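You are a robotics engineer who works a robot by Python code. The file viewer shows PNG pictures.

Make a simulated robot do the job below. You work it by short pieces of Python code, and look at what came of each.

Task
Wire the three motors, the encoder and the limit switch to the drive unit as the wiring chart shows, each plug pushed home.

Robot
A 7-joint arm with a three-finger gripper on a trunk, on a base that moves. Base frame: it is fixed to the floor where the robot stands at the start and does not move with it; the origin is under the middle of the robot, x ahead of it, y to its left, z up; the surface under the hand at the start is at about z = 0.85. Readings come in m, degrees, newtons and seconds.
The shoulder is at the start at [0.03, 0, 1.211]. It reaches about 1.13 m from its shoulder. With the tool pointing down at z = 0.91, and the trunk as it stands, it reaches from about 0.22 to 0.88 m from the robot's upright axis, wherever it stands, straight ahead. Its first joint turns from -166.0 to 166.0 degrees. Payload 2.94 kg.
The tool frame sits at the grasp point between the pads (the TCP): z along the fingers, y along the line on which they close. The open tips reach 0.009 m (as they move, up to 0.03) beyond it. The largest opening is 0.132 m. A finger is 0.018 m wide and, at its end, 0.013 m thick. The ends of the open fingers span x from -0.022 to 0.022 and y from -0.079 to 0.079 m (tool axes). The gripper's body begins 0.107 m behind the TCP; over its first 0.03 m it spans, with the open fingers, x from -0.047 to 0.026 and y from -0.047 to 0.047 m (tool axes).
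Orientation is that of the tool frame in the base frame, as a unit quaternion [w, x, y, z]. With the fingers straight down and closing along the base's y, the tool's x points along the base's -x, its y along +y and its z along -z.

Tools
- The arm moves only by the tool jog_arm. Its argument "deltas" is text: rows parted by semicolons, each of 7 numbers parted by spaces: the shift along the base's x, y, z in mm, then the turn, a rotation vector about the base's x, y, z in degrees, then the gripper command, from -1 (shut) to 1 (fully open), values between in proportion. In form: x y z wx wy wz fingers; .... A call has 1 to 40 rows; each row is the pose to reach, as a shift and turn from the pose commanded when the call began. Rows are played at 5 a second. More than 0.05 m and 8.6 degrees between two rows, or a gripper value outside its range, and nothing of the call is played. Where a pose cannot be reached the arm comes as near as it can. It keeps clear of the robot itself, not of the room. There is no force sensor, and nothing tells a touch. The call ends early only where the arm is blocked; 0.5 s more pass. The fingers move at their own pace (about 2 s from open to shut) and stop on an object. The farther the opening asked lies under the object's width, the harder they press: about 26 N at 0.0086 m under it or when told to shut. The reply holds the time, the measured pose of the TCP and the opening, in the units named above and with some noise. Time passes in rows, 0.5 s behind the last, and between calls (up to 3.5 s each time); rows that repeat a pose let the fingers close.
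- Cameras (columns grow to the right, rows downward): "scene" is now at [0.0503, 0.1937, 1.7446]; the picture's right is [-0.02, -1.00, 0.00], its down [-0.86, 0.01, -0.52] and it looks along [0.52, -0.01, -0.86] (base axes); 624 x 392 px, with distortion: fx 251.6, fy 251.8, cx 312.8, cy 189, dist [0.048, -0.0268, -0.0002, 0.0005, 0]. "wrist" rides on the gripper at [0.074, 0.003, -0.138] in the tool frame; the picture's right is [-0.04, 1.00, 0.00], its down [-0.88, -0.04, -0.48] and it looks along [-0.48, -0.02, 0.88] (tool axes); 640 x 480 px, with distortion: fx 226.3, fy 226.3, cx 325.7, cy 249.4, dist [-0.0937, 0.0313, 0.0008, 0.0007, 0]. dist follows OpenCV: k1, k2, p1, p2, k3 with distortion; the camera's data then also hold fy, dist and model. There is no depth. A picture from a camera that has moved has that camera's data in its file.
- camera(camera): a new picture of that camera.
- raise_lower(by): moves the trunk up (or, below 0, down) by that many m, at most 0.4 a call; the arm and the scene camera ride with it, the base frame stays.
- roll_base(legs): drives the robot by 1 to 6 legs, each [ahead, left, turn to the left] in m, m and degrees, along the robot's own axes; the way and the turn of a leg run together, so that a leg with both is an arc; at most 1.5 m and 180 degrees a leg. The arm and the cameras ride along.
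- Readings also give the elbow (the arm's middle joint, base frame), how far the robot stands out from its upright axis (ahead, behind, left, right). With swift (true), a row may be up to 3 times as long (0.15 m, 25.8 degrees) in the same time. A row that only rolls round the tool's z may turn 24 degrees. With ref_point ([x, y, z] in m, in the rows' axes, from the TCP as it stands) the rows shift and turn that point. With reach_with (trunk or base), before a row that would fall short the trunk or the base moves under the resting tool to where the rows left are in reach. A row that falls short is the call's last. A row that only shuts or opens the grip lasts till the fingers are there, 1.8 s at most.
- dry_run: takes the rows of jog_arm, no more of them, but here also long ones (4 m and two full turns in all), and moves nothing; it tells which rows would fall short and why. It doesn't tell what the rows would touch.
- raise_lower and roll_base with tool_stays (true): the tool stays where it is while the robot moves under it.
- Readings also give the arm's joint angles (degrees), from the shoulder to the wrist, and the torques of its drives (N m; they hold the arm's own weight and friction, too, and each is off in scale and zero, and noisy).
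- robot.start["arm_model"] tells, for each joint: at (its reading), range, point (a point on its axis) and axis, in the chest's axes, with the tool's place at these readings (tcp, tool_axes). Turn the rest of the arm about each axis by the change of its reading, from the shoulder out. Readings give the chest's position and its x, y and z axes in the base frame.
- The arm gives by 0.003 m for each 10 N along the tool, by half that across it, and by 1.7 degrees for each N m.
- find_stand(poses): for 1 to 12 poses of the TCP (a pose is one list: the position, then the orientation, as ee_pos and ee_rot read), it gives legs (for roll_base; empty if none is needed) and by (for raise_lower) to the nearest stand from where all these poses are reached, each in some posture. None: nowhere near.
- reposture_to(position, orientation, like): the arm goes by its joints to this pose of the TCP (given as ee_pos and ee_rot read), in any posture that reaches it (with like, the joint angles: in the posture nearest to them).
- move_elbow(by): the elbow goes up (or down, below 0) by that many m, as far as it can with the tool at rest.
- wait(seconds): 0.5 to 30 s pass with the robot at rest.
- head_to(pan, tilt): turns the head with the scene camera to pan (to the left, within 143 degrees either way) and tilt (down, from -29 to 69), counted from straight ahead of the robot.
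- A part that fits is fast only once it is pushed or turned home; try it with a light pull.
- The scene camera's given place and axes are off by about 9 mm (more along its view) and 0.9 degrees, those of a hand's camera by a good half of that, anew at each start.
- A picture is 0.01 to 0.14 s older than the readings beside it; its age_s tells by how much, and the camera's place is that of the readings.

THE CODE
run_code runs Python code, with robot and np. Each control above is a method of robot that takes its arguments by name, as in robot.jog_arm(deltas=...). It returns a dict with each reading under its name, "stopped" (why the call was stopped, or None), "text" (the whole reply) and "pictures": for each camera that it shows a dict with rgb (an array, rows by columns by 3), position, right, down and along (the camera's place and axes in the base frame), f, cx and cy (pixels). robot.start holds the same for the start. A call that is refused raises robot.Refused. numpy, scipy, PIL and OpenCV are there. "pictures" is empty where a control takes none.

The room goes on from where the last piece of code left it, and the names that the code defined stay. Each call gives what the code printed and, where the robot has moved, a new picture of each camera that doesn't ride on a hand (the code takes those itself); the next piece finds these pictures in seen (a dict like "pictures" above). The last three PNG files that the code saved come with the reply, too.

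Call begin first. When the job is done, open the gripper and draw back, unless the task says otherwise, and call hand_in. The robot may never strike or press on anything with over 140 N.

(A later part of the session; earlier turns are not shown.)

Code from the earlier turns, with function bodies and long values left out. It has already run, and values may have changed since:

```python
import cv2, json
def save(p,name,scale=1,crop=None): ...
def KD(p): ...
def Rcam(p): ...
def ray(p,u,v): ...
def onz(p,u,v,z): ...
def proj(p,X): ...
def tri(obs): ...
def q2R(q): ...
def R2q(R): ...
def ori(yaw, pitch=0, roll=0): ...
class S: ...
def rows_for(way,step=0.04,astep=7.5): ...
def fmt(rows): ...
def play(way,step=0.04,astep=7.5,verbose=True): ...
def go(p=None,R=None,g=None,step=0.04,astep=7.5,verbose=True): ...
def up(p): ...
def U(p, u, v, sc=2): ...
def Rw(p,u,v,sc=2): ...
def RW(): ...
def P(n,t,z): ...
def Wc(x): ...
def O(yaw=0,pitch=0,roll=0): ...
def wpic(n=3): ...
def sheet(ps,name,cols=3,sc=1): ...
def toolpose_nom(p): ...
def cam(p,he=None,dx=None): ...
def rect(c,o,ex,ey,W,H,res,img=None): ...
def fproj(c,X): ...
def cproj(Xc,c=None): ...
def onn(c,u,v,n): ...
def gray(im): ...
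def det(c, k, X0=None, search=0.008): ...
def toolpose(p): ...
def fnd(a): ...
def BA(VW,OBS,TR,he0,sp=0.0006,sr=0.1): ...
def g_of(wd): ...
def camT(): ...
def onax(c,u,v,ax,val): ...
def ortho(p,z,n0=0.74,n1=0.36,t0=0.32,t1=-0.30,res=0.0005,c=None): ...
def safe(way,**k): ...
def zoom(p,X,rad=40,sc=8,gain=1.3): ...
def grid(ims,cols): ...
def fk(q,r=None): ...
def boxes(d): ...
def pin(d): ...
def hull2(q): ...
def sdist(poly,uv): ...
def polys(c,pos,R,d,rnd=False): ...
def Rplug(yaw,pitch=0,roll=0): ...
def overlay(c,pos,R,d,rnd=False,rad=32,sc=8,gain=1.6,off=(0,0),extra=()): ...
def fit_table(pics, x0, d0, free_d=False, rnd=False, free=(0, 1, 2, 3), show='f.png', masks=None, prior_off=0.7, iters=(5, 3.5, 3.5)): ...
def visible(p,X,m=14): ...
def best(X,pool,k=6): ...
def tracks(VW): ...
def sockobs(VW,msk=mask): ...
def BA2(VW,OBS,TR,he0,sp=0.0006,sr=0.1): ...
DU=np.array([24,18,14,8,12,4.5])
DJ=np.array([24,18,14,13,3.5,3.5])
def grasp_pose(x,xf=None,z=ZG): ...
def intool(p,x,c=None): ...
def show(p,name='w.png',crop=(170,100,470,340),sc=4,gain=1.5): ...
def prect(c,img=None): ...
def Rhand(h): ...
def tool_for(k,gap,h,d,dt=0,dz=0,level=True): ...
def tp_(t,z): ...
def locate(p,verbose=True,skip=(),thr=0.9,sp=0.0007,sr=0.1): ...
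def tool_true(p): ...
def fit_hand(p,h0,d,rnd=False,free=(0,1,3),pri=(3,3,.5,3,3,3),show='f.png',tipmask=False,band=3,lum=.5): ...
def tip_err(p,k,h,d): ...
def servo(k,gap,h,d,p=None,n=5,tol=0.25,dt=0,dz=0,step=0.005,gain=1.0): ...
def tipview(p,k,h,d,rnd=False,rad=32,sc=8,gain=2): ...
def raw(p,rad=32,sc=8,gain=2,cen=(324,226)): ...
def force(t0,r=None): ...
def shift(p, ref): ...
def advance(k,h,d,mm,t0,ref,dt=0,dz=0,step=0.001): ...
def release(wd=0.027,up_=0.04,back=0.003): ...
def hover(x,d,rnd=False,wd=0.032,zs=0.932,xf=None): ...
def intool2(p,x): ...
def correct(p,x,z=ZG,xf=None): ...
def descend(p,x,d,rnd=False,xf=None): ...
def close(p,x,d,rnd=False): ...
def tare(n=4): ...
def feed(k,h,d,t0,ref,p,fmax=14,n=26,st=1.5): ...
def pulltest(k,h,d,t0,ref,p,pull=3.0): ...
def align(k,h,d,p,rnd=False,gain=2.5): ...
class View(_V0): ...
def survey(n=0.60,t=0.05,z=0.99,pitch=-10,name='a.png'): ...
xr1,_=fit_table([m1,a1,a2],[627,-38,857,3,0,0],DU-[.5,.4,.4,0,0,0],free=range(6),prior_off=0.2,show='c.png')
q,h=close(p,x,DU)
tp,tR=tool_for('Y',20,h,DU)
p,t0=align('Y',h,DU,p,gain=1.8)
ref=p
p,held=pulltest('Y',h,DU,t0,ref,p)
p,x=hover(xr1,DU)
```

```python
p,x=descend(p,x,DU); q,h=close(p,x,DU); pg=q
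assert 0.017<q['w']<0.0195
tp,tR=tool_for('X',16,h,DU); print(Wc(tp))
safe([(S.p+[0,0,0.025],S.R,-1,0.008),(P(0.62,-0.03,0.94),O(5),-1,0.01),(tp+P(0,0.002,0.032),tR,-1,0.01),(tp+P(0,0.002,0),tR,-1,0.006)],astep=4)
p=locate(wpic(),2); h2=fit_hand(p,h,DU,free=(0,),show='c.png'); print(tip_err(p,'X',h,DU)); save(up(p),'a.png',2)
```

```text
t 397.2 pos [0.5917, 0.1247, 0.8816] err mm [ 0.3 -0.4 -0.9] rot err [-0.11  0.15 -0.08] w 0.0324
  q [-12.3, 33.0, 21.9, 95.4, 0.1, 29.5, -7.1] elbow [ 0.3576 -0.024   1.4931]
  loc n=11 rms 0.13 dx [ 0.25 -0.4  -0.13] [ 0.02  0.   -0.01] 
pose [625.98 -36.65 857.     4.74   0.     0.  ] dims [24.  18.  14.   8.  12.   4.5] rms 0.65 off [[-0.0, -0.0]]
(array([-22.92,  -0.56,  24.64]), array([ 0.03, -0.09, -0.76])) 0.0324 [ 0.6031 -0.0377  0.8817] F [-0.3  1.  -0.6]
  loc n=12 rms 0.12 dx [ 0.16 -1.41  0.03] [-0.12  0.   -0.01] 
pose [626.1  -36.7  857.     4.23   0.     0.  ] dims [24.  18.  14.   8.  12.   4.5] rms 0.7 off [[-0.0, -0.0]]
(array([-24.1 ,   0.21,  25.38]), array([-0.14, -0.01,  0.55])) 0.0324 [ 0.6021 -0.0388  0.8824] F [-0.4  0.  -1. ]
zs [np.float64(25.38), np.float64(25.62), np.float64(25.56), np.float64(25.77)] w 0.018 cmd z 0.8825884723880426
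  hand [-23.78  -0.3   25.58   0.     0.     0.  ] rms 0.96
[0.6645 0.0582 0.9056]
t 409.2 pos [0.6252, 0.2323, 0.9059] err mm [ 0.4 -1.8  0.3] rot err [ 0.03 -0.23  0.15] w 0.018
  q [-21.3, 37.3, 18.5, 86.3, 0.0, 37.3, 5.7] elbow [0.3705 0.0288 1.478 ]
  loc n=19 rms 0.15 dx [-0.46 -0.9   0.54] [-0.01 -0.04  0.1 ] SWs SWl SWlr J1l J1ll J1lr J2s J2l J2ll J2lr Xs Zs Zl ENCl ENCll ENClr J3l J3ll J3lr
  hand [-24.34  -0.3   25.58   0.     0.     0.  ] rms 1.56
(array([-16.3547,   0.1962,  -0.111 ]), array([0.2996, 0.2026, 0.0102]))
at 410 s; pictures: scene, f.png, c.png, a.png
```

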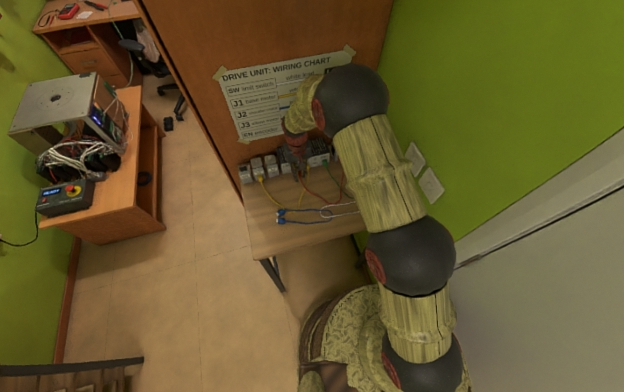

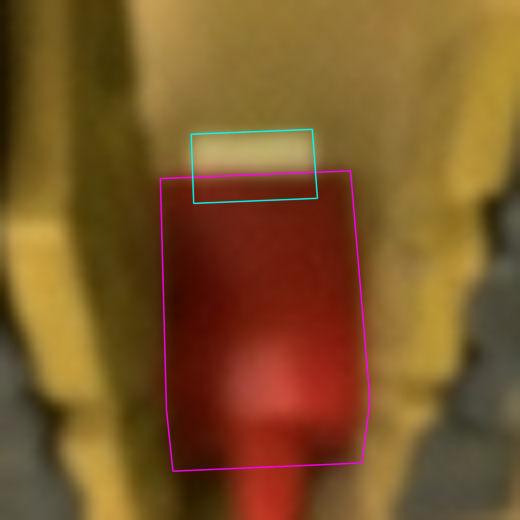

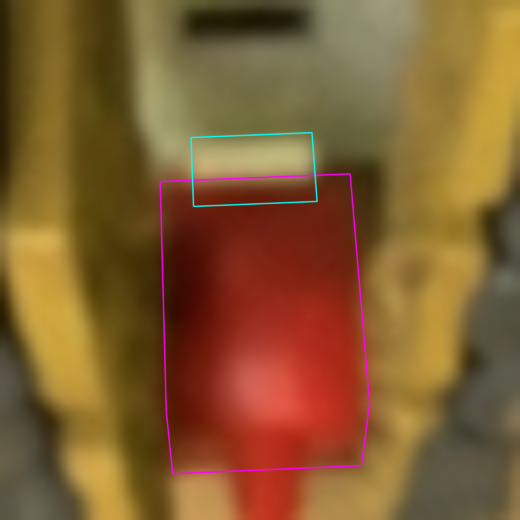

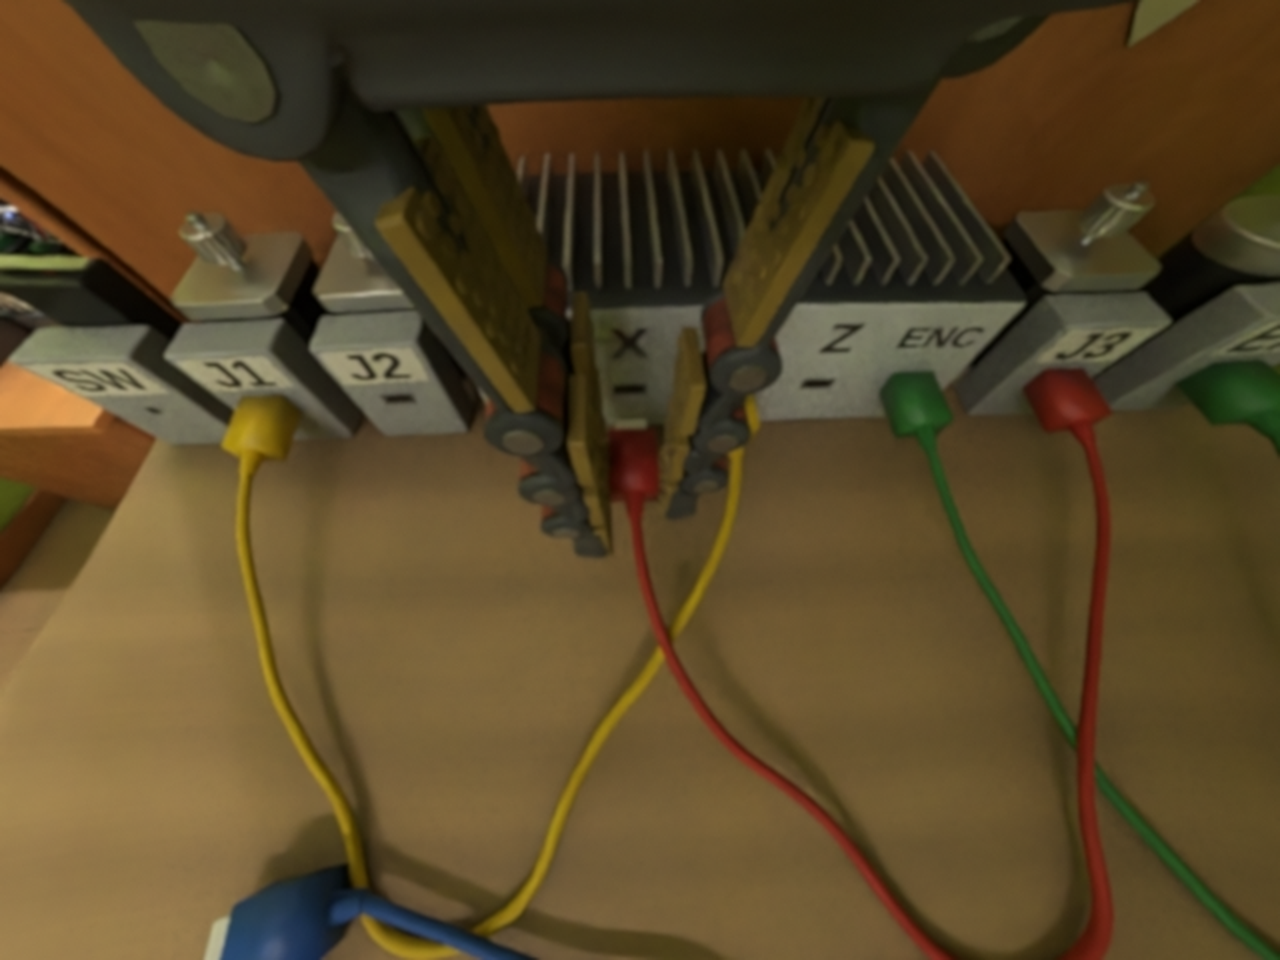

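```python
h[0]=-23.85
p,t0=align('X',h,DU,p,gain=1.8); ref=p
p,ok=feed('X',h,DU,t0,ref,p,st=1.2)
```

```text
tip [-16.28   0.2   -0.11] ang [0.3  0.2  0.01] tq [0.15, -42.52, -22.78, -8.97, 0.07, -0.11, 0.04]
  tip [-8.01 -0.19 -0.19] ang [ 0.3   0.18 -0.01] tq [0.71, -42.72, -23.05, -8.7, 0.14, -0.01, 0.03]
  tip [-8.01 -0.19 -0.19] ang [ 0.3   0.18 -0.01] tq [0.71, -42.72, -23.05, -8.7, 0.14, -0.01, 0.03]
  tip [-4.88 -0.1   0.89] ang [ 0.3   0.17 -0.  ] tq [0.6, -42.38, -23.01, -10.09, 0.18, -0.03, 0.08]
  tip [-3.5   0.51 -0.2 ] ang [0.3  0.21 0.  ] tq [0.63, -42.35, -22.92, -9.43, 0.11, -0.04, 0.07]
  tip [-2.78 -0.76 -0.21] ang [ 0.31  0.18 -0.01] tq [0.72, -42.61, -22.65, -9.39, 0.17, -0.06, 0.14]
  tip [-3.65 -0.53 -0.21] ang [ 0.29  0.16 -0.03] tq [0.86, -43.25, -22.99, -9.21, 0.09, -0.06, 0.05]
  tip [-2.5   0.07 -0.13] ang [ 0.3   0.21 -0.  ] tq [0.87, -43.08, -22.35, -9.49, 0.18, -0.04, 0.08]
  adv 1.2 tip [-1.44 -0.21  0.8 ] ang [ 0.29  0.2  -0.  ] F [0.1 0.1 0.2] slip px -0.02 w 0.018 cmd [679.5  60.7 905.7]
  adv 1.2 tip [-0.31  0.18 -0.15] ang [ 0.28  0.17 -0.  ] F [ 0.6  0.2 -0.8] slip px -0.07 w 0.018 cmd [680.7  60.7 905.2]
  adv 1.2 tip [ 0.35  0.04 -0.16] ang [0.31 0.1  0.01] F [ 1.4 -0.   0.5] slip px -0.09 w 0.018 cmd [681.9  60.7 905.2]
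  adv 1.2 tip [ 1.37  0.43 -0.23] ang [ 0.19  0.2  -0.08] F [ 2.5  0.5 -1.7] slip px -0.14 w 0.018 cmd [683.1  60.7 905.2]
  adv 1.2 tip [ 1.57  0.39 -0.16] ang [ 0.23 -0.07 -0.07] F [ 4.8  0.5 -0.2] slip px -0.15 w 0.018 cmd [684.3  60.7 905.2]
  adv 1.2 tip [ 2.15  0.33 -0.15] ang [ 0.24 -0.22 -0.06] F [5.5 0.1 0.3] slip px -0.14 w 0.018 cmd [685.5  60.7 905.2]
  adv 1.2 tip [ 2.91  0.3  -0.15] ang [ 0.28 -0.32 -0.06] F [5.8 0.3 0.3] slip px -0.37 w 0.018 cmd [686.7  60.7 905.2]
  adv 1.2 tip [ 3.46  0.25 -0.15] ang [ 0.33 -0.36 -0.01] F [ 7.4 -0.7  1.8] slip px -0.56 w 0.018 cmd [687.9  60.7 905.2]
  adv 1.2 tip [ 3.93  0.22 -0.16] ang [ 0.34 -0.31 -0.  ] F [ 8.4 -0.1 -1.3] slip px -0.76 w 0.018 cmd [689.1  60.7 905.2]
  adv 1.2 tip [ 7.19  0.36 -0.16] ang [ 0.22 -0.23 -0.09] F [5.7 0.1 1.2] slip px -0.25 w 0.018 cmd [690.3  60.7 905.2]
  adv 1.2 tip [ 7.95  0.24 -0.2 ] ang [ 0.34 -0.27 -0.03] F [ 8.4  0.2 -0.8] slip px -0.13 w 0.018 cmd [691.5  60.7 905.2]
  adv 1.2 tip [ 7.97  0.27 -0.26] ang [ 0.4  -0.37 -0.01] F [10.4 -0.  -1.8] slip px -0.14 w 0.018 cmd [692.7  60.7 905.2]
  adv 1.2 tip [ 7.99  0.26 -0.28] ang [ 0.48 -0.5   0.  ] F [11.4 -0.4  0.7] slip px -0.13 w 0.018 cmd [693.9  60.7 905.2]
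  adv 1.2 tip [ 8.03  0.31 -0.56] ang [ 0.48 -0.81 -0.05] F [13.5  0.5 -1.2] slip px -0.11 w 0.018 cmd [695.1  60.7 905.2]
  adv 1.2 tip [ 8.12  0.18 -0.66] ang [ 0.3  -0.87  0.08] F [14.9 -0.   0.1] slip px -0.07 w 0.018 cmd [696.3  60.7 905.2]
at 434 s; pictures: scene, b.png, a.png
```

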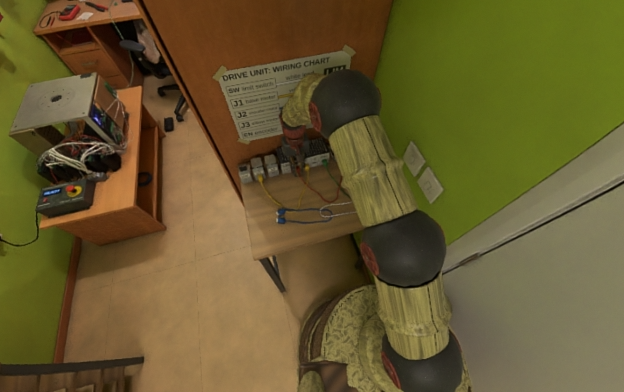

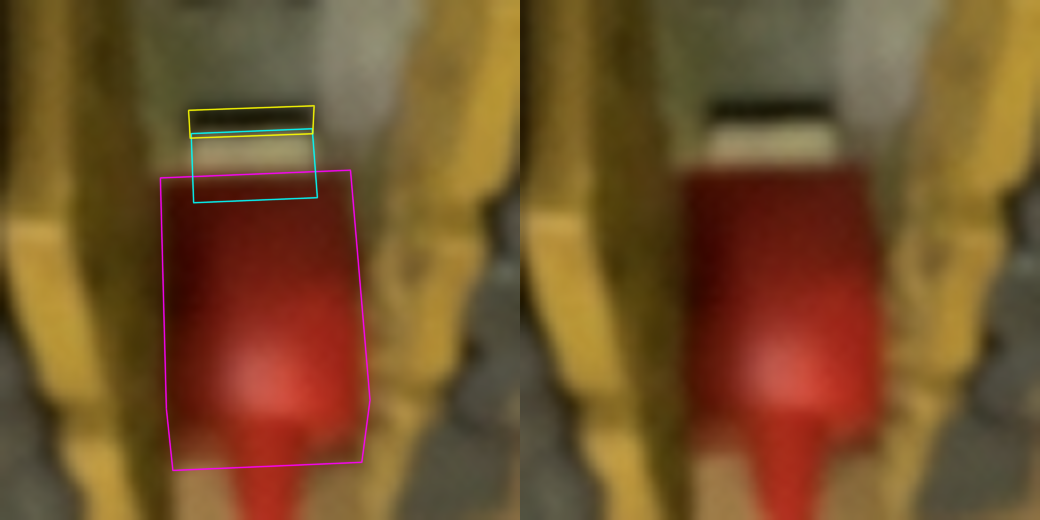

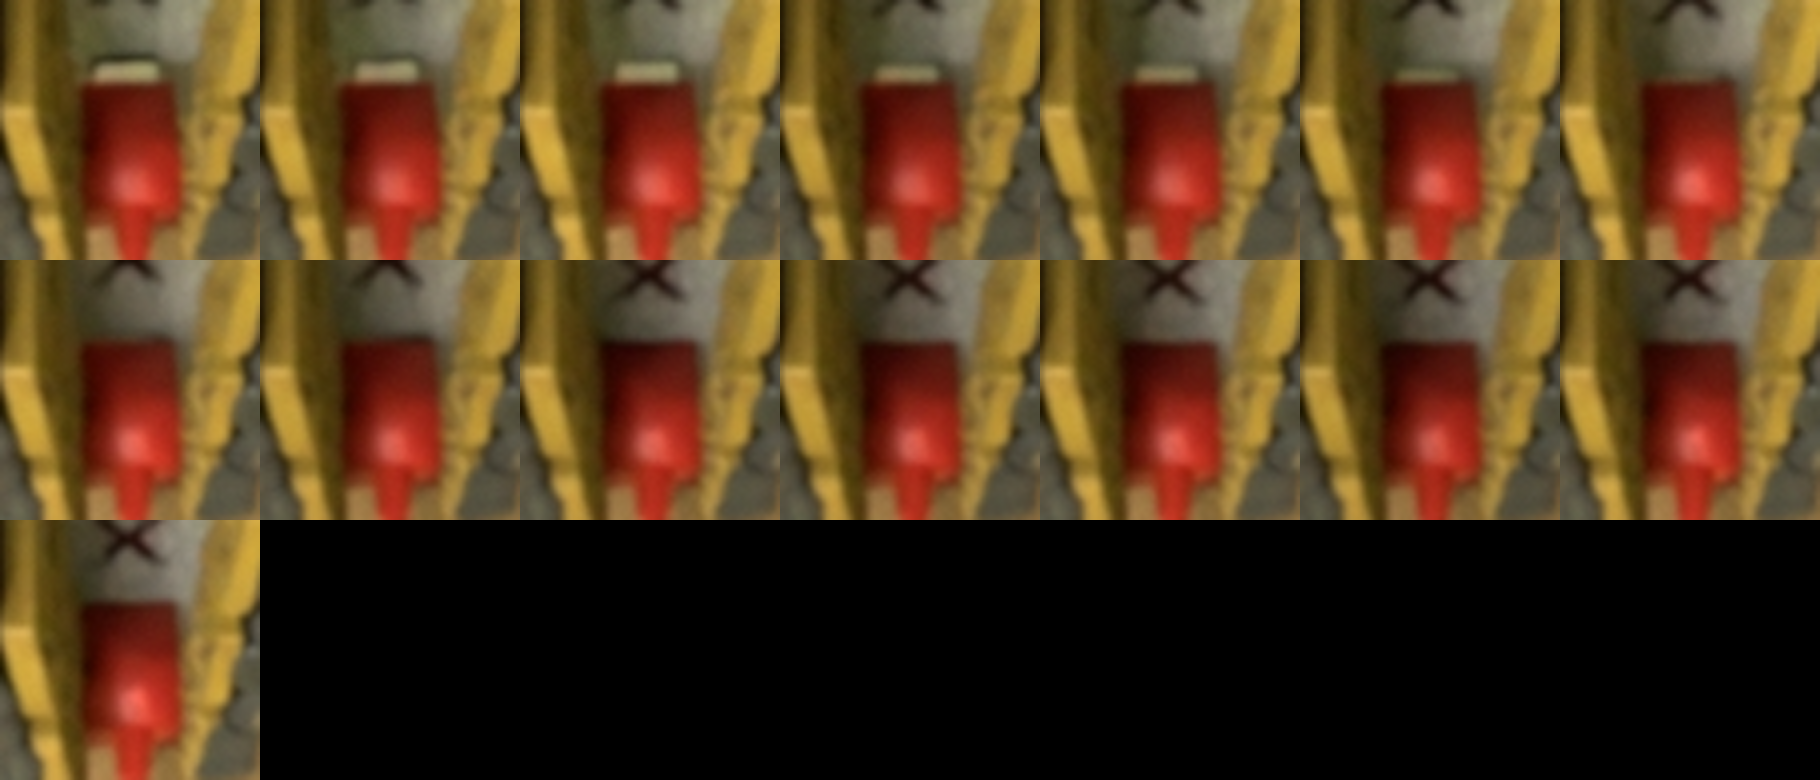

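```python
p,held=pulltest('X',h,DU,t0,ref,p); assert held
release(0.025)
m1=survey(0.56,0.04,0.99)
safe([(P(0.55,0.17,0.93),O(0,0),1)]); a1=locate(wpic())
safe([(P(0.53,0.17,0.93),O(45,0),1)]); a2=locate(wpic())
safe([(P(0.52,0.17,0.91),O(88,0),1)]); a3=locate(wpic())
save(np.hstack([zoom(q,P(.52,.16,.857),62,5,1.3) for q in (a1,a2,a3)]),'b.png')
```

```text
adv -7.4 tip [ 8.06  0.12 -0.58] ang [ 0.27 -0.2   0.17] F [ 3.6 -0.7  1.8] slip px -0.11 w 0.018 cmd [688.9  60.7 905.2]
  adv -1.0 tip [ 8.03  0.13 -0.55] ang [ 0.17 -0.    0.15] F [ 0.5 -0.4  5.1] slip px -0.1 w 0.018 cmd [687.9  60.7 905.2]
  adv -1.0 tip [ 7.95  0.13 -0.51] ang [0.17 0.2  0.19] F [-2.1 -0.6  3.4] slip px -0.2 w 0.018 cmd [686.9  60.7 905.2]
  adv -1.0 tip [ 7.93  0.13 -0.48] ang [0.14 0.41 0.2 ] F [-4.  -0.8  3.3] slip px -0.18 w 0.018 cmd [685.9  60.7 905.2]
pull -4.0 held True
  adv 5.9 tip [ 7.91  0.12 -0.58] ang [ 0.15 -0.22  0.23] F [ 6.3 -1.3  2.1] slip px -0.17 w 0.018 cmd [691.8  60.7 905.2]
  adv -3.5 tip [ 7.97  0.12 -0.53] ang [0.11 0.09 0.18] F [ 1.4 -1.   2.1] slip px -0.12 w 0.018 cmd [688.3  60.7 905.2]
t 443.6 pos [0.6356, 0.2355, 0.9459] err mm [ 0.5 -2.   0.7] rot err [0.11 0.02 0.04] w 0.0251
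  q [-21.1, 35.7, 16.9, 85.0, 0.2, 42.0, 5.5] elbow [0.3621 0.0264 1.4922]
t 445.3 pos [0.5294, 0.1832, 0.9918] err mm [ 0.  -3.7  1.8] rot err [-0.03  0.07  0.21] w 0.1174
  q [-19.7, 24.5, 18.6, 96.9, 1.1, 49.7, 3.5] elbow [0.3032 0.0121 1.5512]
  loc n=16 rms 0.09 dx [-0.15  0.68 -0.22] [0.05 0.02 0.03] 
t 448.6 pos [0.4844, 0.3071, 0.9319] err mm [-0.9 -2.5  1.9] rot err [ 0.03 -0.23 -0.08] w 0.1315
  q [-34.2, 24.5, 23.8, 99.7, -0.3, 31.6, 19.1] elbow [0.3042 0.0834 1.5347]
  loc n=18 rms 0.11 dx [ 0.4  -0.73  0.1 ] [-0.06  0.01 -0.01] 
t 450.7 pos [0.4656, 0.3031, 0.9301] err mm [-0.4 -1.2  0.1] rot err [0.14 0.21 0.15] w 0.1315
  q [-34.6, 22.6, 25.1, 101.8, 0.5, 30.3, -26.4] elbow [0.2915 0.0791 1.5361]
  loc n=11 rms 0.07 dx [ 0.35 -0.38  0.3 ] [-0.01 -0.04 -0.01] 
t 452.9 pos [0.4566, 0.2994, 0.9098] err mm [ 0.2 -2.3 -0.2] rot err [-0.13  0.39  0.28] w 0.1315
  q [-35.0, 23.9, 26.9, 101.9, 0.4, 27.4, -69.1] elbow [0.3014 0.0905 1.5304]
  loc n=5 rms 0.08 dx [0.24 0.14 0.11] [-0.03 -0.02  0.03]
at 453 s; pictures: scene, a.png, b.png
```

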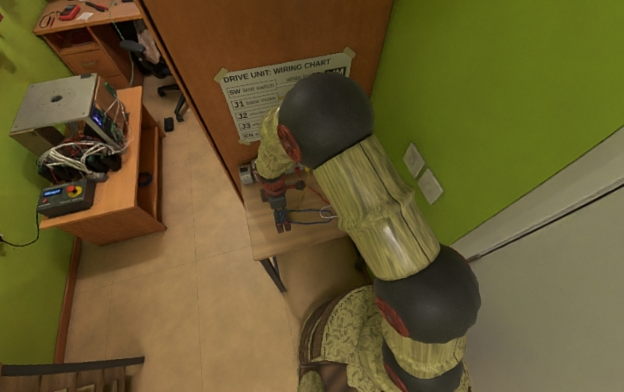

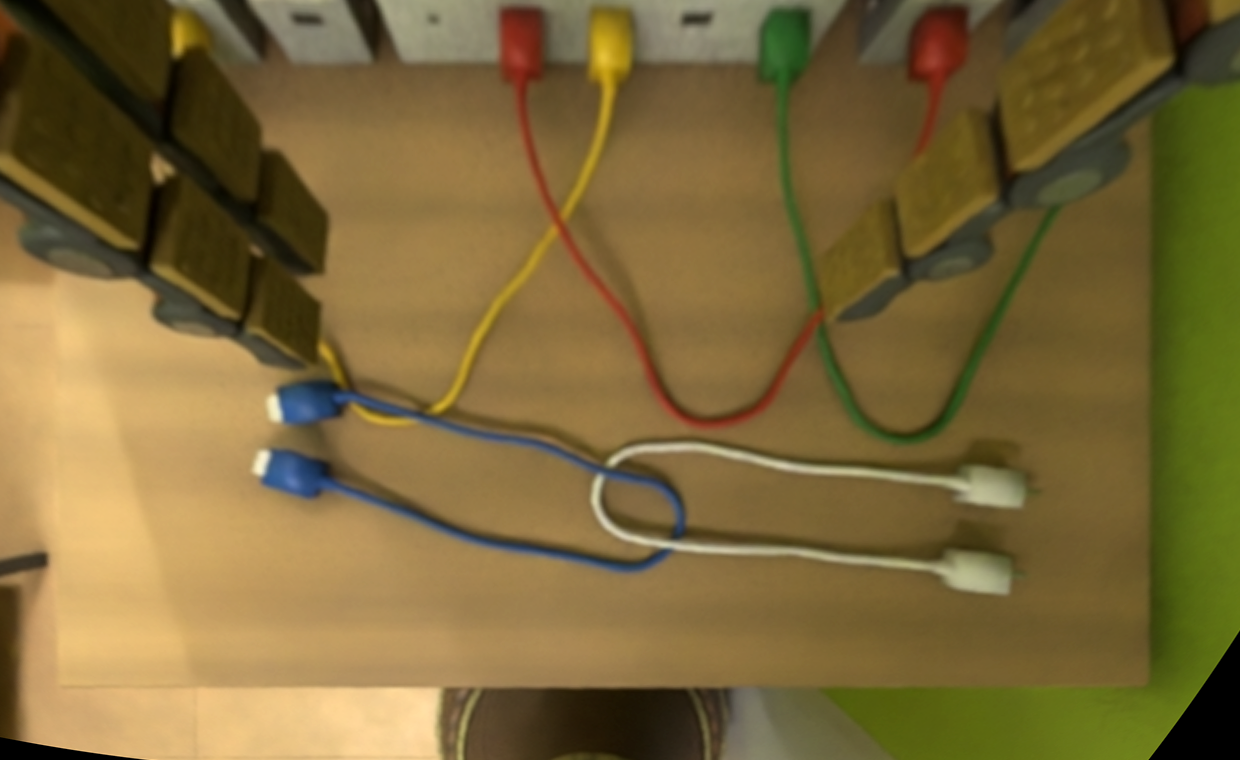

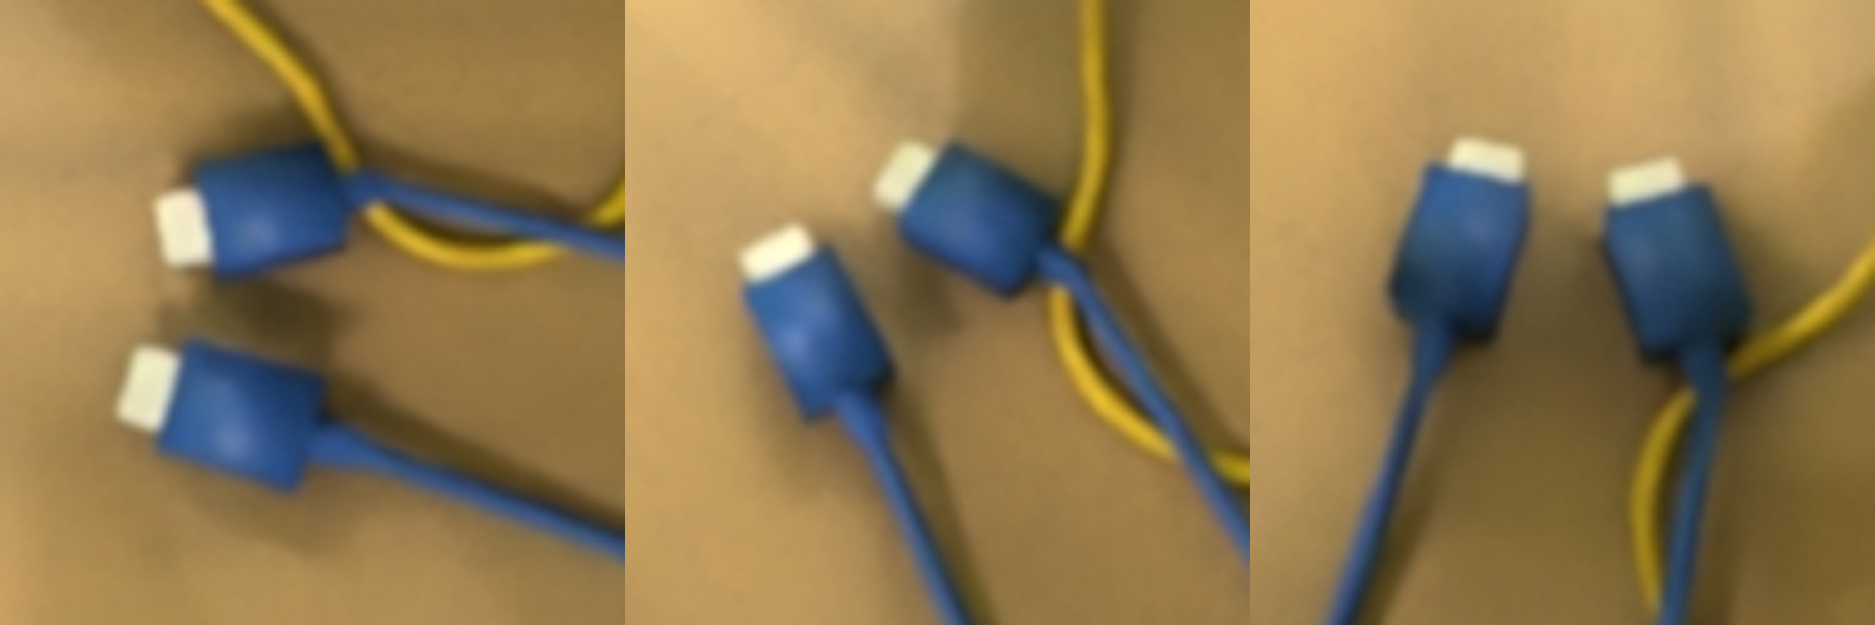

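```python
DUf=DU-[.5,.4,.4,0,0,0]
xbf,_=fit_table([a1,a2,a3],[537,178,857,100,0,0],DUf,free=range(6),prior_off=0.2,show='a.png')
xbn,_=fit_table([a1,a2,a3],[507,185,857,73,0,0],DUf,free=range(6),prior_off=0.2,show='b.png')
def foot(p,x,wd,xf=None,name='c.png',box=None):
    gp,gR=grasp_pose(x,xf); c0=Wc(gp); n0,t0_=c0[0]+0.07,c0[1]+0.07; res=0.0002
    im=np.ascontiguousarray(np.clip(ortho(p,0.857,n0,n0-.14,t0_,t0_-.14,res,c=p['cam'])*1.3,0,255).astype(np.uint8))
    for xa,xb,s_ in [(-.022,-.004,1),(.004,.022,1),(-.009,.009,-1)]:
        q=Wc(gp+gR.apply([[xa,s_*wd/2,0],[xb,s_*wd/2,0],[xb,s_*(wd/2+.013),0],[xa,s_*(wd/2+.013),0]]))
        cv2.polylines(im,[np.round(np.c_[(t0_-q[:,1])/res,(n0-q[:,0])/res]).astype(np.int32)],True,(255,255,255),2)
    return im
save(np.hstack([foot(a1,xbn,0.026),foot(a1,xbf,0.026,-0.013)]),'c.png')
```

```text
pose [537.14 177.17 857.46 100.23  -1.15  -1.32] dims [23.5 17.6 13.6  8.  12.   4.5] rms 1.43 off [[0.06, -0.04], [0.27, -0.02], [-0.38, -0.29]]
pose [507.57 183.83 857.16  71.79   1.72   0.24] dims [23.5 17.6 13.6  8.  12.   4.5] rms 1.16 off [[-0.11, 0.03], [0.23, 0.02], [-0.02, -0.02]]
at 453 s; pictures: a.png, b.png, c.png
```

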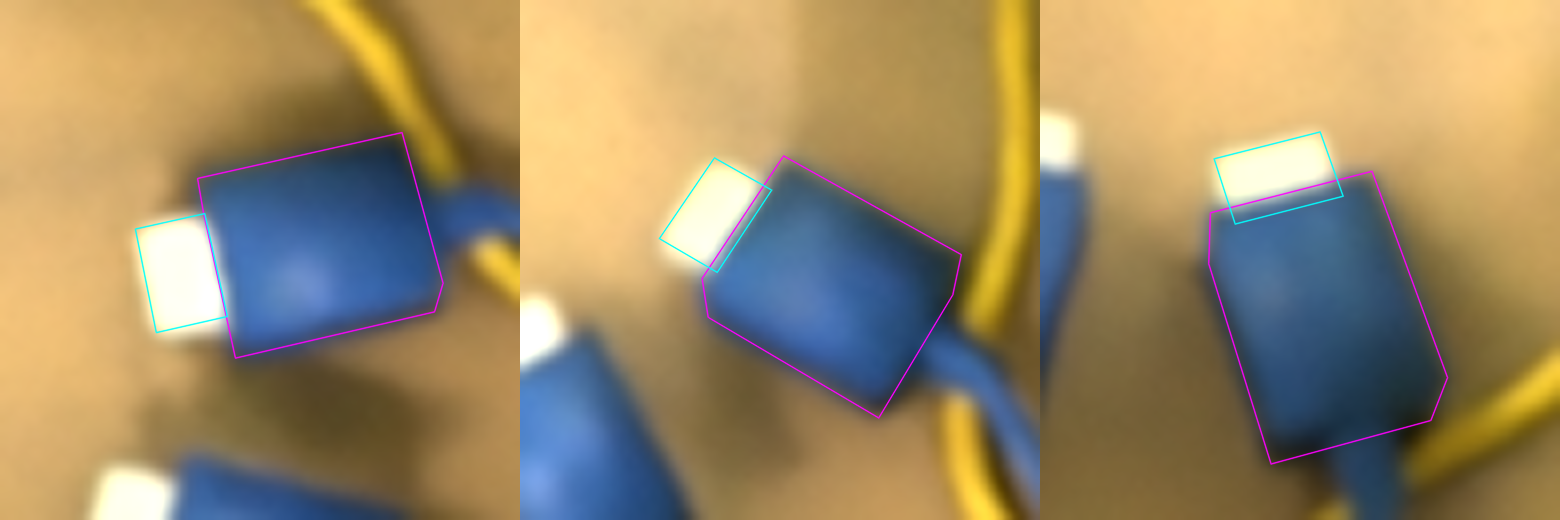

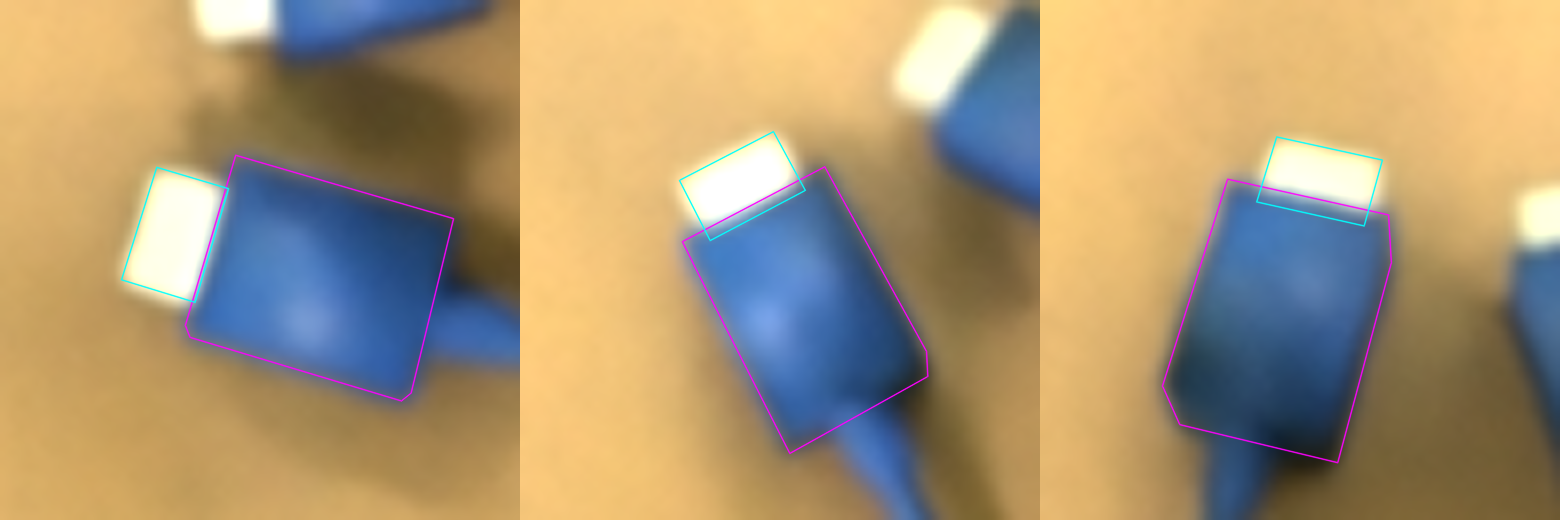

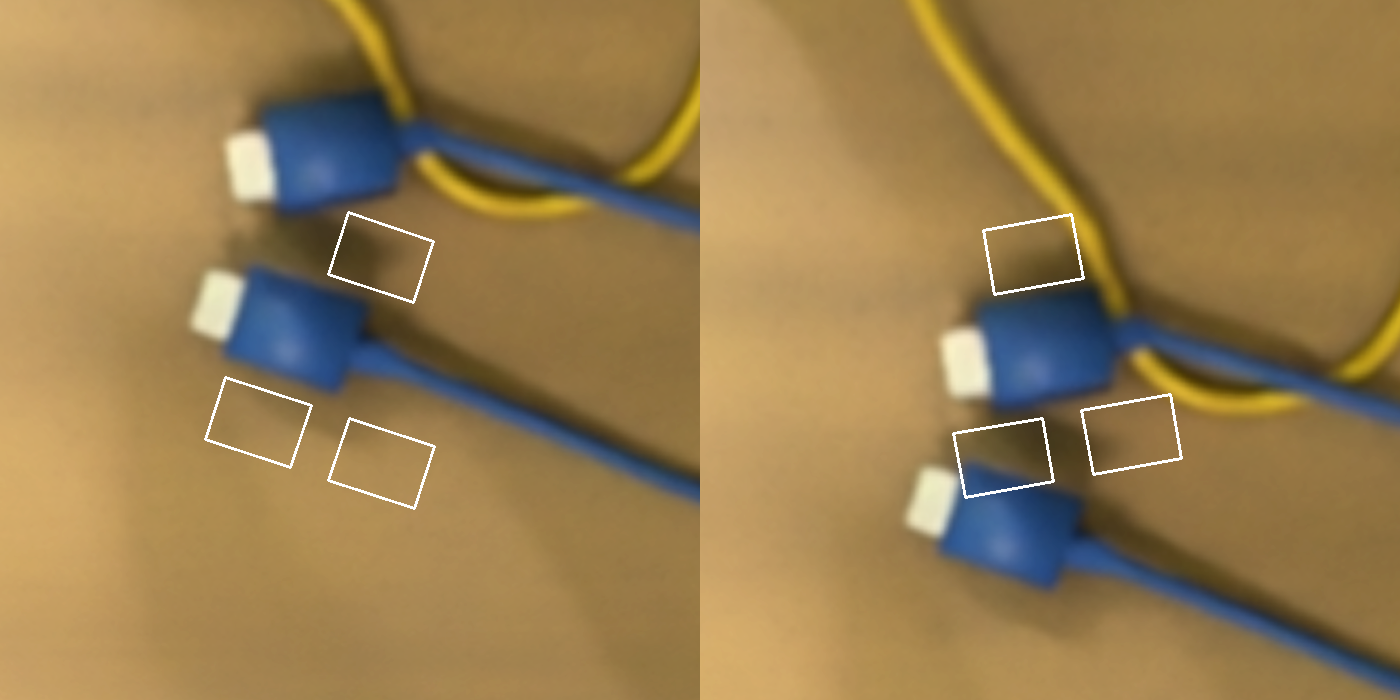

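```python
def grip():
    for wd in (0.0205,0.0165,-0.001): play([(S.p,S.R,max(-1,g_of(wd)))],verbose=False)
    q=wpic(); print('w',q['w']); assert 0.017<q['w']<0.0195; return q
def letgo(wd=0.028):
    play([(S.p,S.R,g_of(wd))],verbose=False); robot.wait(seconds=1); safe([(S.p+[0,0,0.02],S.R,S.g,0.005),(S.p+[0,0,0.05],S.R,S.g,0.015)])
xbn[2]=857; xbn[4:]=0; xbf[2]=857; xbf[4:]=0
safe([(P(0.50,0.16,0.94),O(75,0),g_of(0.025))]); robot.wait(seconds=2)
p,x=hover(xbn,DU,wd=0.025); p,x=descend(p,x,DU); q=grip()
zg=S.p[2]; gp,gR=grasp_pose([470,186,857,84],z=zg+0.0005)
safe([(S.p+[0,0,0.006],S.R,-1,0.004),(gp+[0,0,0.006],gR,-1,0.006),(gp,gR,-1,0.003)],astep=4)
letgo()
m1=survey(0.55,0.0,1.0)
```

```text
t 454.7 pos [0.4406, 0.2856, 0.9418] err mm [ 0.9 -1.2  1.8] rot err [ 0.08  0.08 -0.04] w 0.0585
  q [-34.6, 18.8, 26.7, 106.0, 0.4, 28.4, -56.1] elbow [0.2745 0.0809 1.5558]
t 457.4 pos [0.4402, 0.2854, 0.9329] err mm [ 1.  -2.6  0.9] rot err [-0.07  0.24  0.1 ] w 0.0255
  q [-34.8, 19.6, 27.1, 105.6, 0.3, 27.7, -52.8] elbow [0.2812 0.0829 1.5471]
t 459.0 pos [0.4399, 0.2868, 0.9034] err mm [ 0.7 -1.2  1.6] rot err [-0.07  0.24  0.1 ] w 0.0255
  q [-34.8, 22.3, 28.6, 104.4, 0.4, 24.6, -52.9] elbow [0.2974 0.0885 1.5307]
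  loc n=12 rms 0.14 dx [-0.27 -0.54 -0.54] [-0.11  0.01  0.  ] 
pose [507.15 183.83 857.    72.75   0.     0.  ] dims [24.  18.  14.   8.  12.   4.5] rms 1.26 off [[0.0, 0.0]]
(array([-25.44,  -0.42,  45.47]), array([ 0.23, -0.18, -0.83])) 0.0255 [0.4991 0.1599 0.9026]
t 460.7 pos [0.4405, 0.2871, 0.8805] err mm [ 0.9 -2.4 -0.5] rot err [ 0.14  0.07 -0.08] w 0.0255
  q [-34.8, 24.2, 29.8, 103.6, 0.7, 21.8, -53.7] elbow [0.3084 0.0885 1.519 ]
  loc n=8 rms 0.12 dx [ 0.56 -0.78  0.27] [-0.09 -0.04 -0.01] 
pose [507.42 183.8  857.    71.44   0.     0.  ] dims [24.  18.  14.   8.  12.   4.5] rms 1.21 off [[0.0, -0.0]]
(array([-24.67,   0.31,  24.01]), array([-0.2 ,  0.29,  1.04])) 0.0255 [0.5002 0.1601 0.8809] F [-0.8 -0.  -0.6]
  loc n=9 rms 0.15 dx [ 0.11 -0.52 -0.29] [-0.05 -0.01 -0.01] 
pose [507.56 183.46 857.    72.07   0.     0.  ] dims [24.  18.  14.   8.  12.   4.5] rms 1.15 off [[0.0, -0.0]]
(array([-23.12,  -0.54,  24.86]), array([-0.08, -0.06, -0.25])) 0.0256 [0.4998 0.1617 0.8819] F [-0.7 -0.4  0.7]
  loc n=9 rms 0.15 dx [ 0.09 -0.53 -0.43] [-0.06  0.01 -0.01] 
pose [507.55 183.36 857.    71.98   0.     0.  ] dims [24.  18.  14.   8.  12.   4.5] rms 1.11 off [[0.0, -0.0]]
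(array([-23.06,  -0.51,  24.73]), array([-0.1 , -0.04, -0.16])) 0.0256 [0.4998 0.1616 0.8817] F [-0.3 -0.2 -0.3]
w 0.0181
t 468.9 pos [0.408, 0.277, 0.8832] err mm [ 0.5 -3.3  0.8] rot err [0.06 0.25 0.13] w 0.0181
  q [-36.2, 21.2, 31.3, 107.5, 0.8, 20.0, -64.0] elbow [0.2937 0.0959 1.5281]
t 472.6 pos [0.4074, 0.2762, 0.9332] err mm [-0.1 -4.1  0.8] rot err [0.14 0.34 0.29] w 0.0279
  q [-36.1, 16.3, 28.9, 109.5, 0.6, 25.4, -63.9] elbow [0.263  0.0795 1.5564]
t 475.6 pos [0.5307, 0.1438, 1.001] err mm [ 0.4 -1.9  1. ] rot err [ 0.42 -0.11 -0.18] w 0.1314
  q [-15.8, 21.3, 21.6, 97.5, 0.5, 49.1, 0.2] elbow [ 0.2922 -0.0047  1.5596]
  loc n=14 rms 0.11 dx [ 0.08 -0.03  0.04] [-0.03 -0.    0.03]
at 478 s; pictures: scene, f.png, w.png, a.png
```

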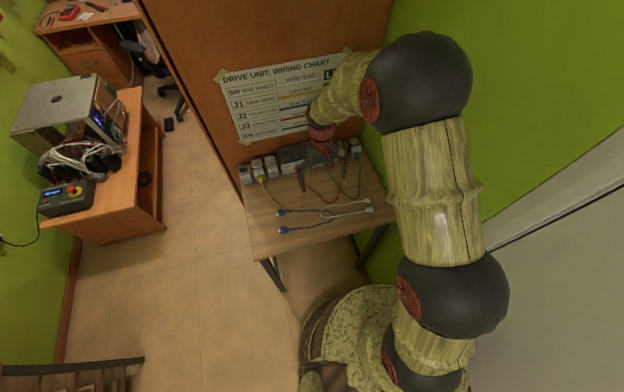

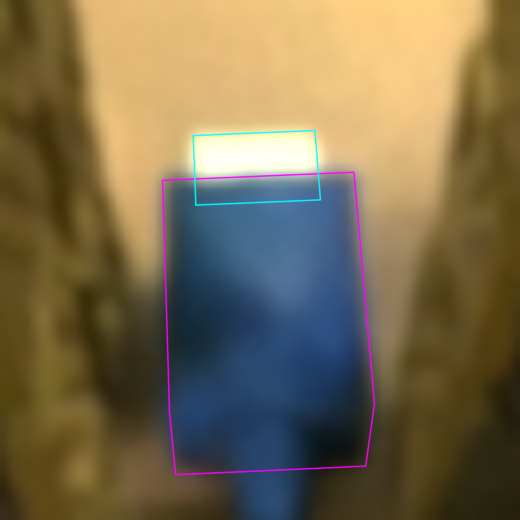

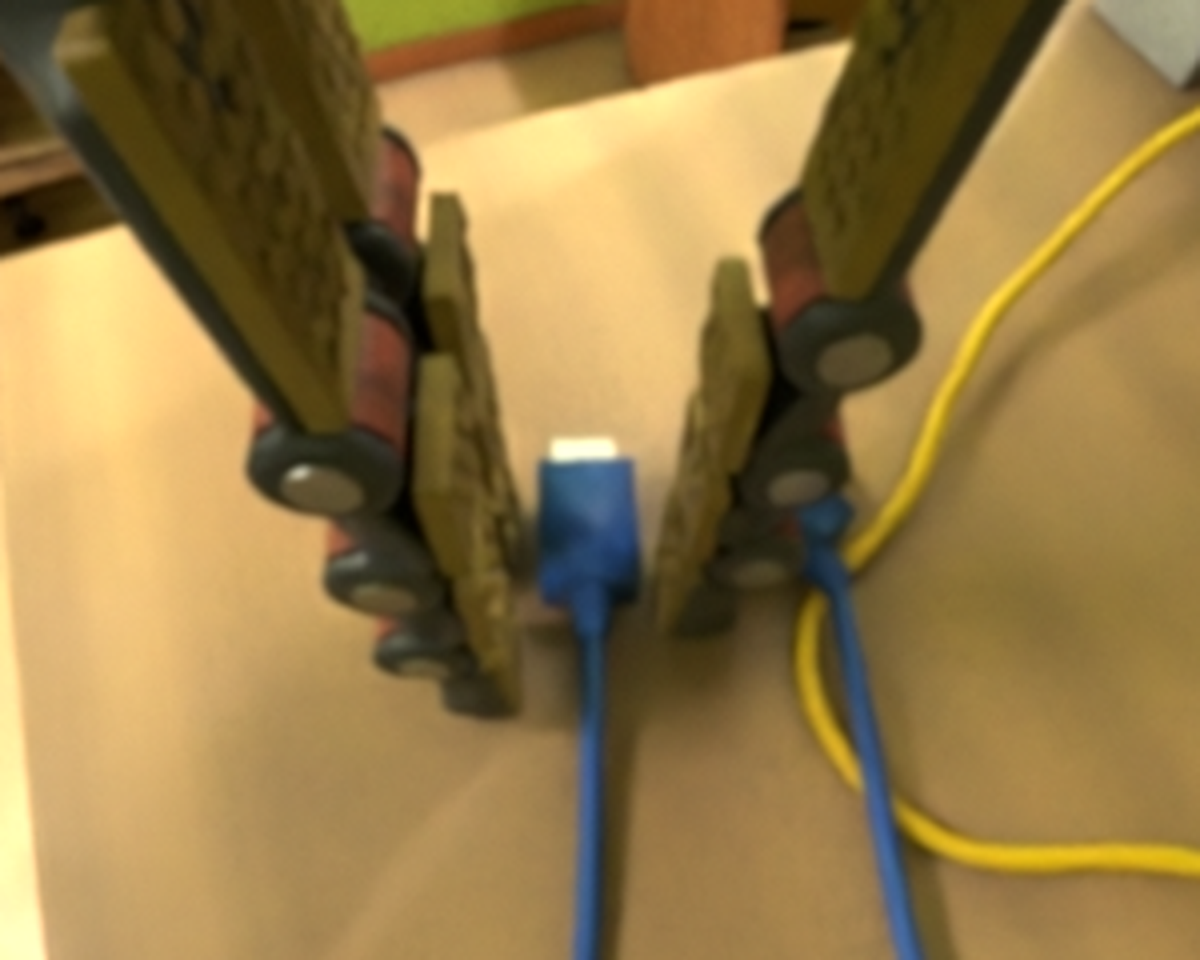

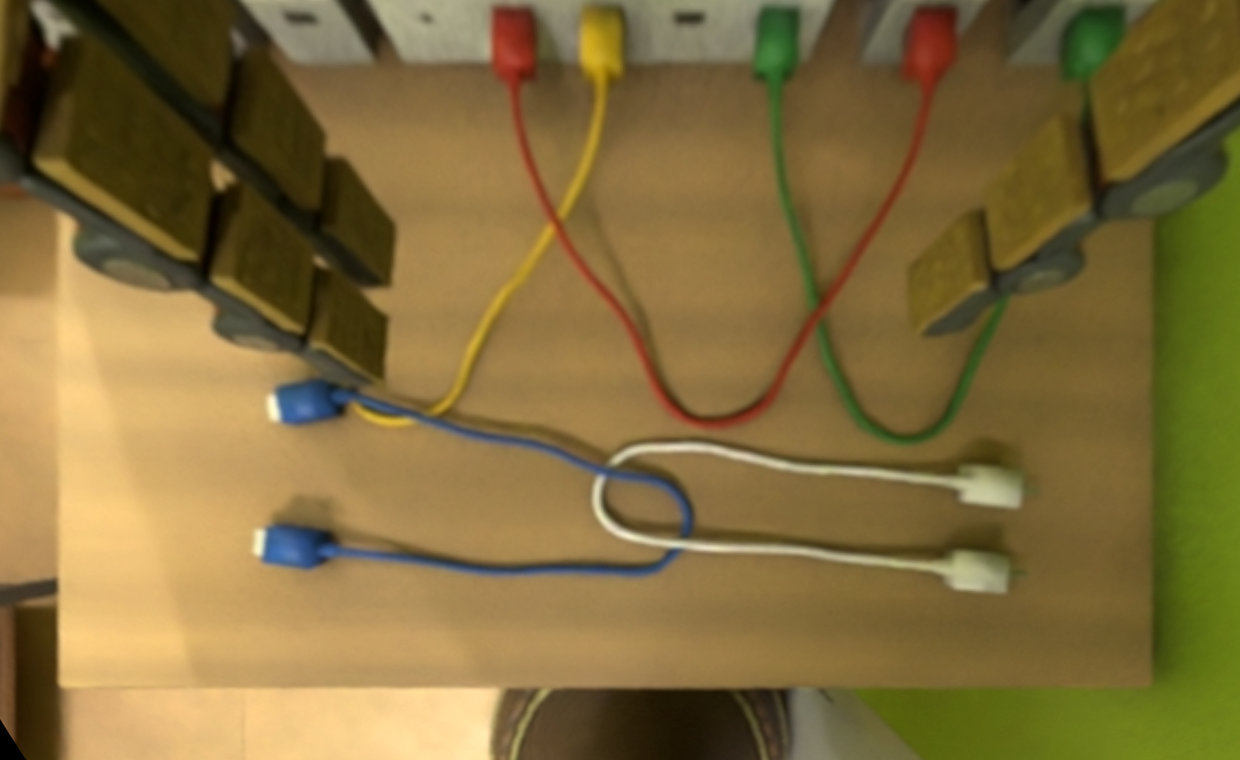

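```python
xw1,_=fit_table([m1],[496,-185,857,-99.5,0,0],DJ,rnd=True,free=(0,1,3),prior_off=0.01,show=None)
safe([(P(0.52,-0.08,0.97),O(-40,0),g_of(0.032))]); robot.wait(seconds=2)
p,x=hover(xw1,DJ,rnd=True); print(S.last['joint torques'])
```

```text
pose [ 495.53 -185.96  857.    -97.31    0.      0.  ] dims [24.  18.  14.  13.   3.5  3.5] rms 0.65 off [[0.0, 0.0]]
t 479.2 pos [0.5225, 0.0576, 0.9695] err mm [-0.1 -3.  -0.5] rot err [ 0.15 -0.38 -0.18] w 0.032
  q [-6.6, 14.8, 27.2, 106.4, 0.3, 31.0, 31.2] elbow [ 0.2657 -0.0445  1.5706]
t 483.2 pos [0.5242, -0.0254, 0.9325] err mm [ 0.1 -1.   0.5] rot err [-0.01  0.16  0.13] w 0.0324
  q [3.1, 17.9, 29.4, 105.0, 0.0, 27.6, 78.8] elbow [ 0.2758 -0.091   1.5495]
t 484.9 pos [0.5244, -0.0272, 0.9028] err mm [ 0.3 -2.8  1. ] rot err [-0.09  0.08  0.13] w 0.0324
  q [3.1, 20.7, 30.9, 103.7, -0.1, 24.6, 78.8] elbow [ 0.2932 -0.0969  1.5338]
no landmarks
pose [ 494.64 -186.38  857.    -97.18    0.      0.  ] dims [24.  18.  14.  13.   3.5  3.5] rms 0.56 off [[0.0, 0.0]]
(array([-21.12,  -0.03,  45.52]), array([-0.02,  0.1 ,  0.09])) 0.0324 [ 0.4973 -0.1654  0.9025]
[1.19, -32.19, -19.76, -7.53, 0.16, -0.09, 0.12]
at 485 s; pictures: scene, f.png, w.png
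```

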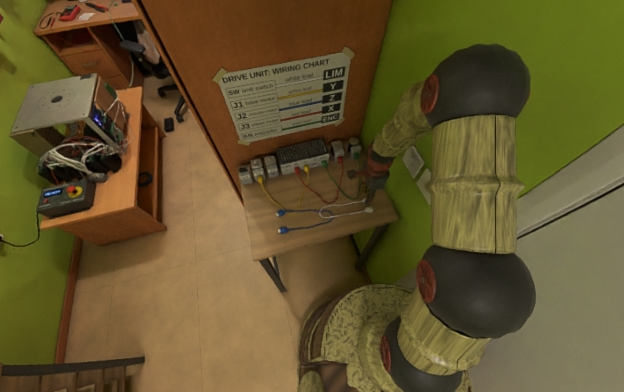

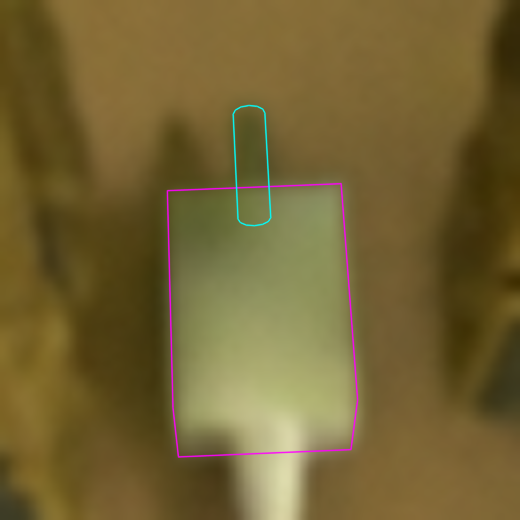

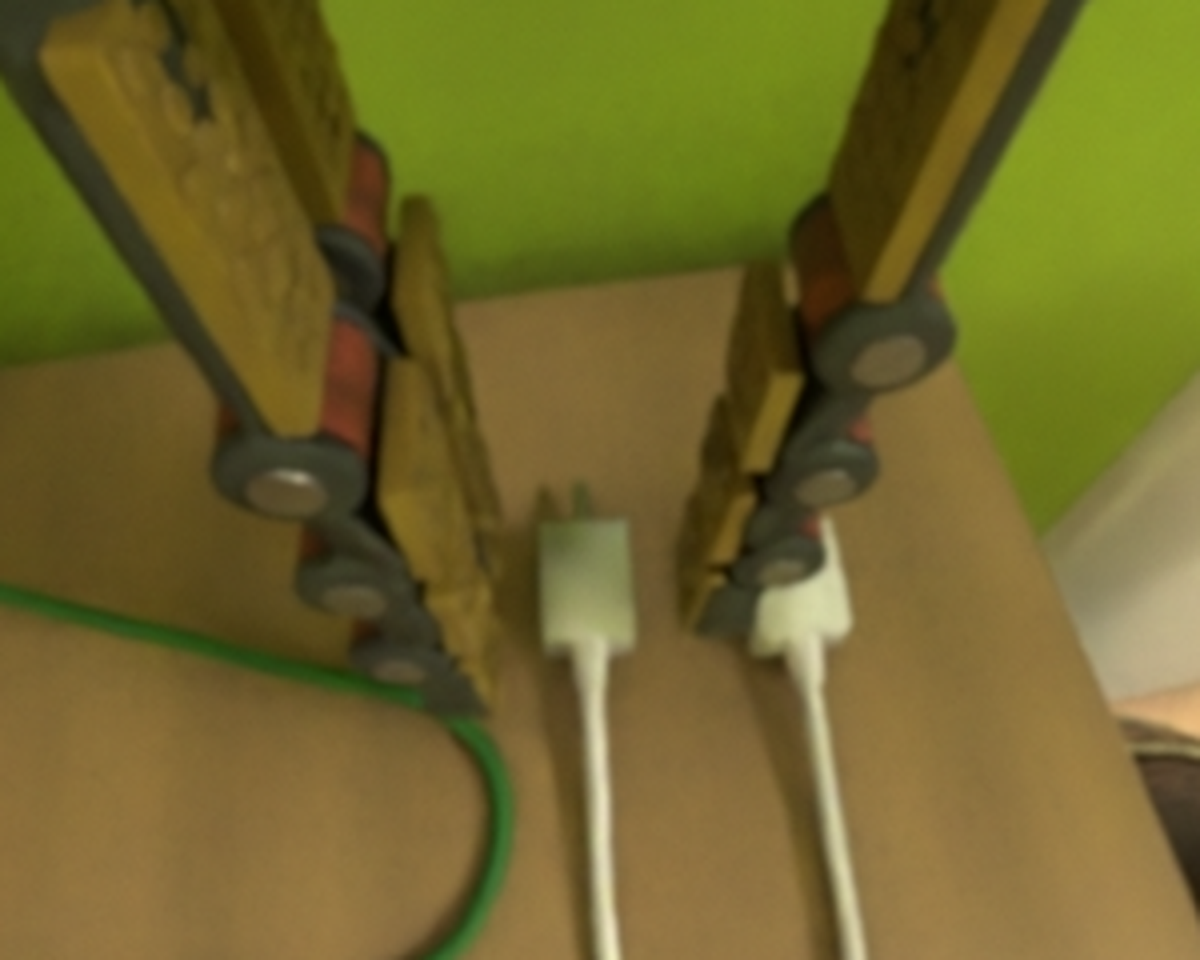

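```python
save(np.hstack([foot(m1,xw1,0.026,-0.012),foot(m1,xw1,0.026,-0.008)]),'c.png')
```

```text
at 485 s; pictures: c.png
```

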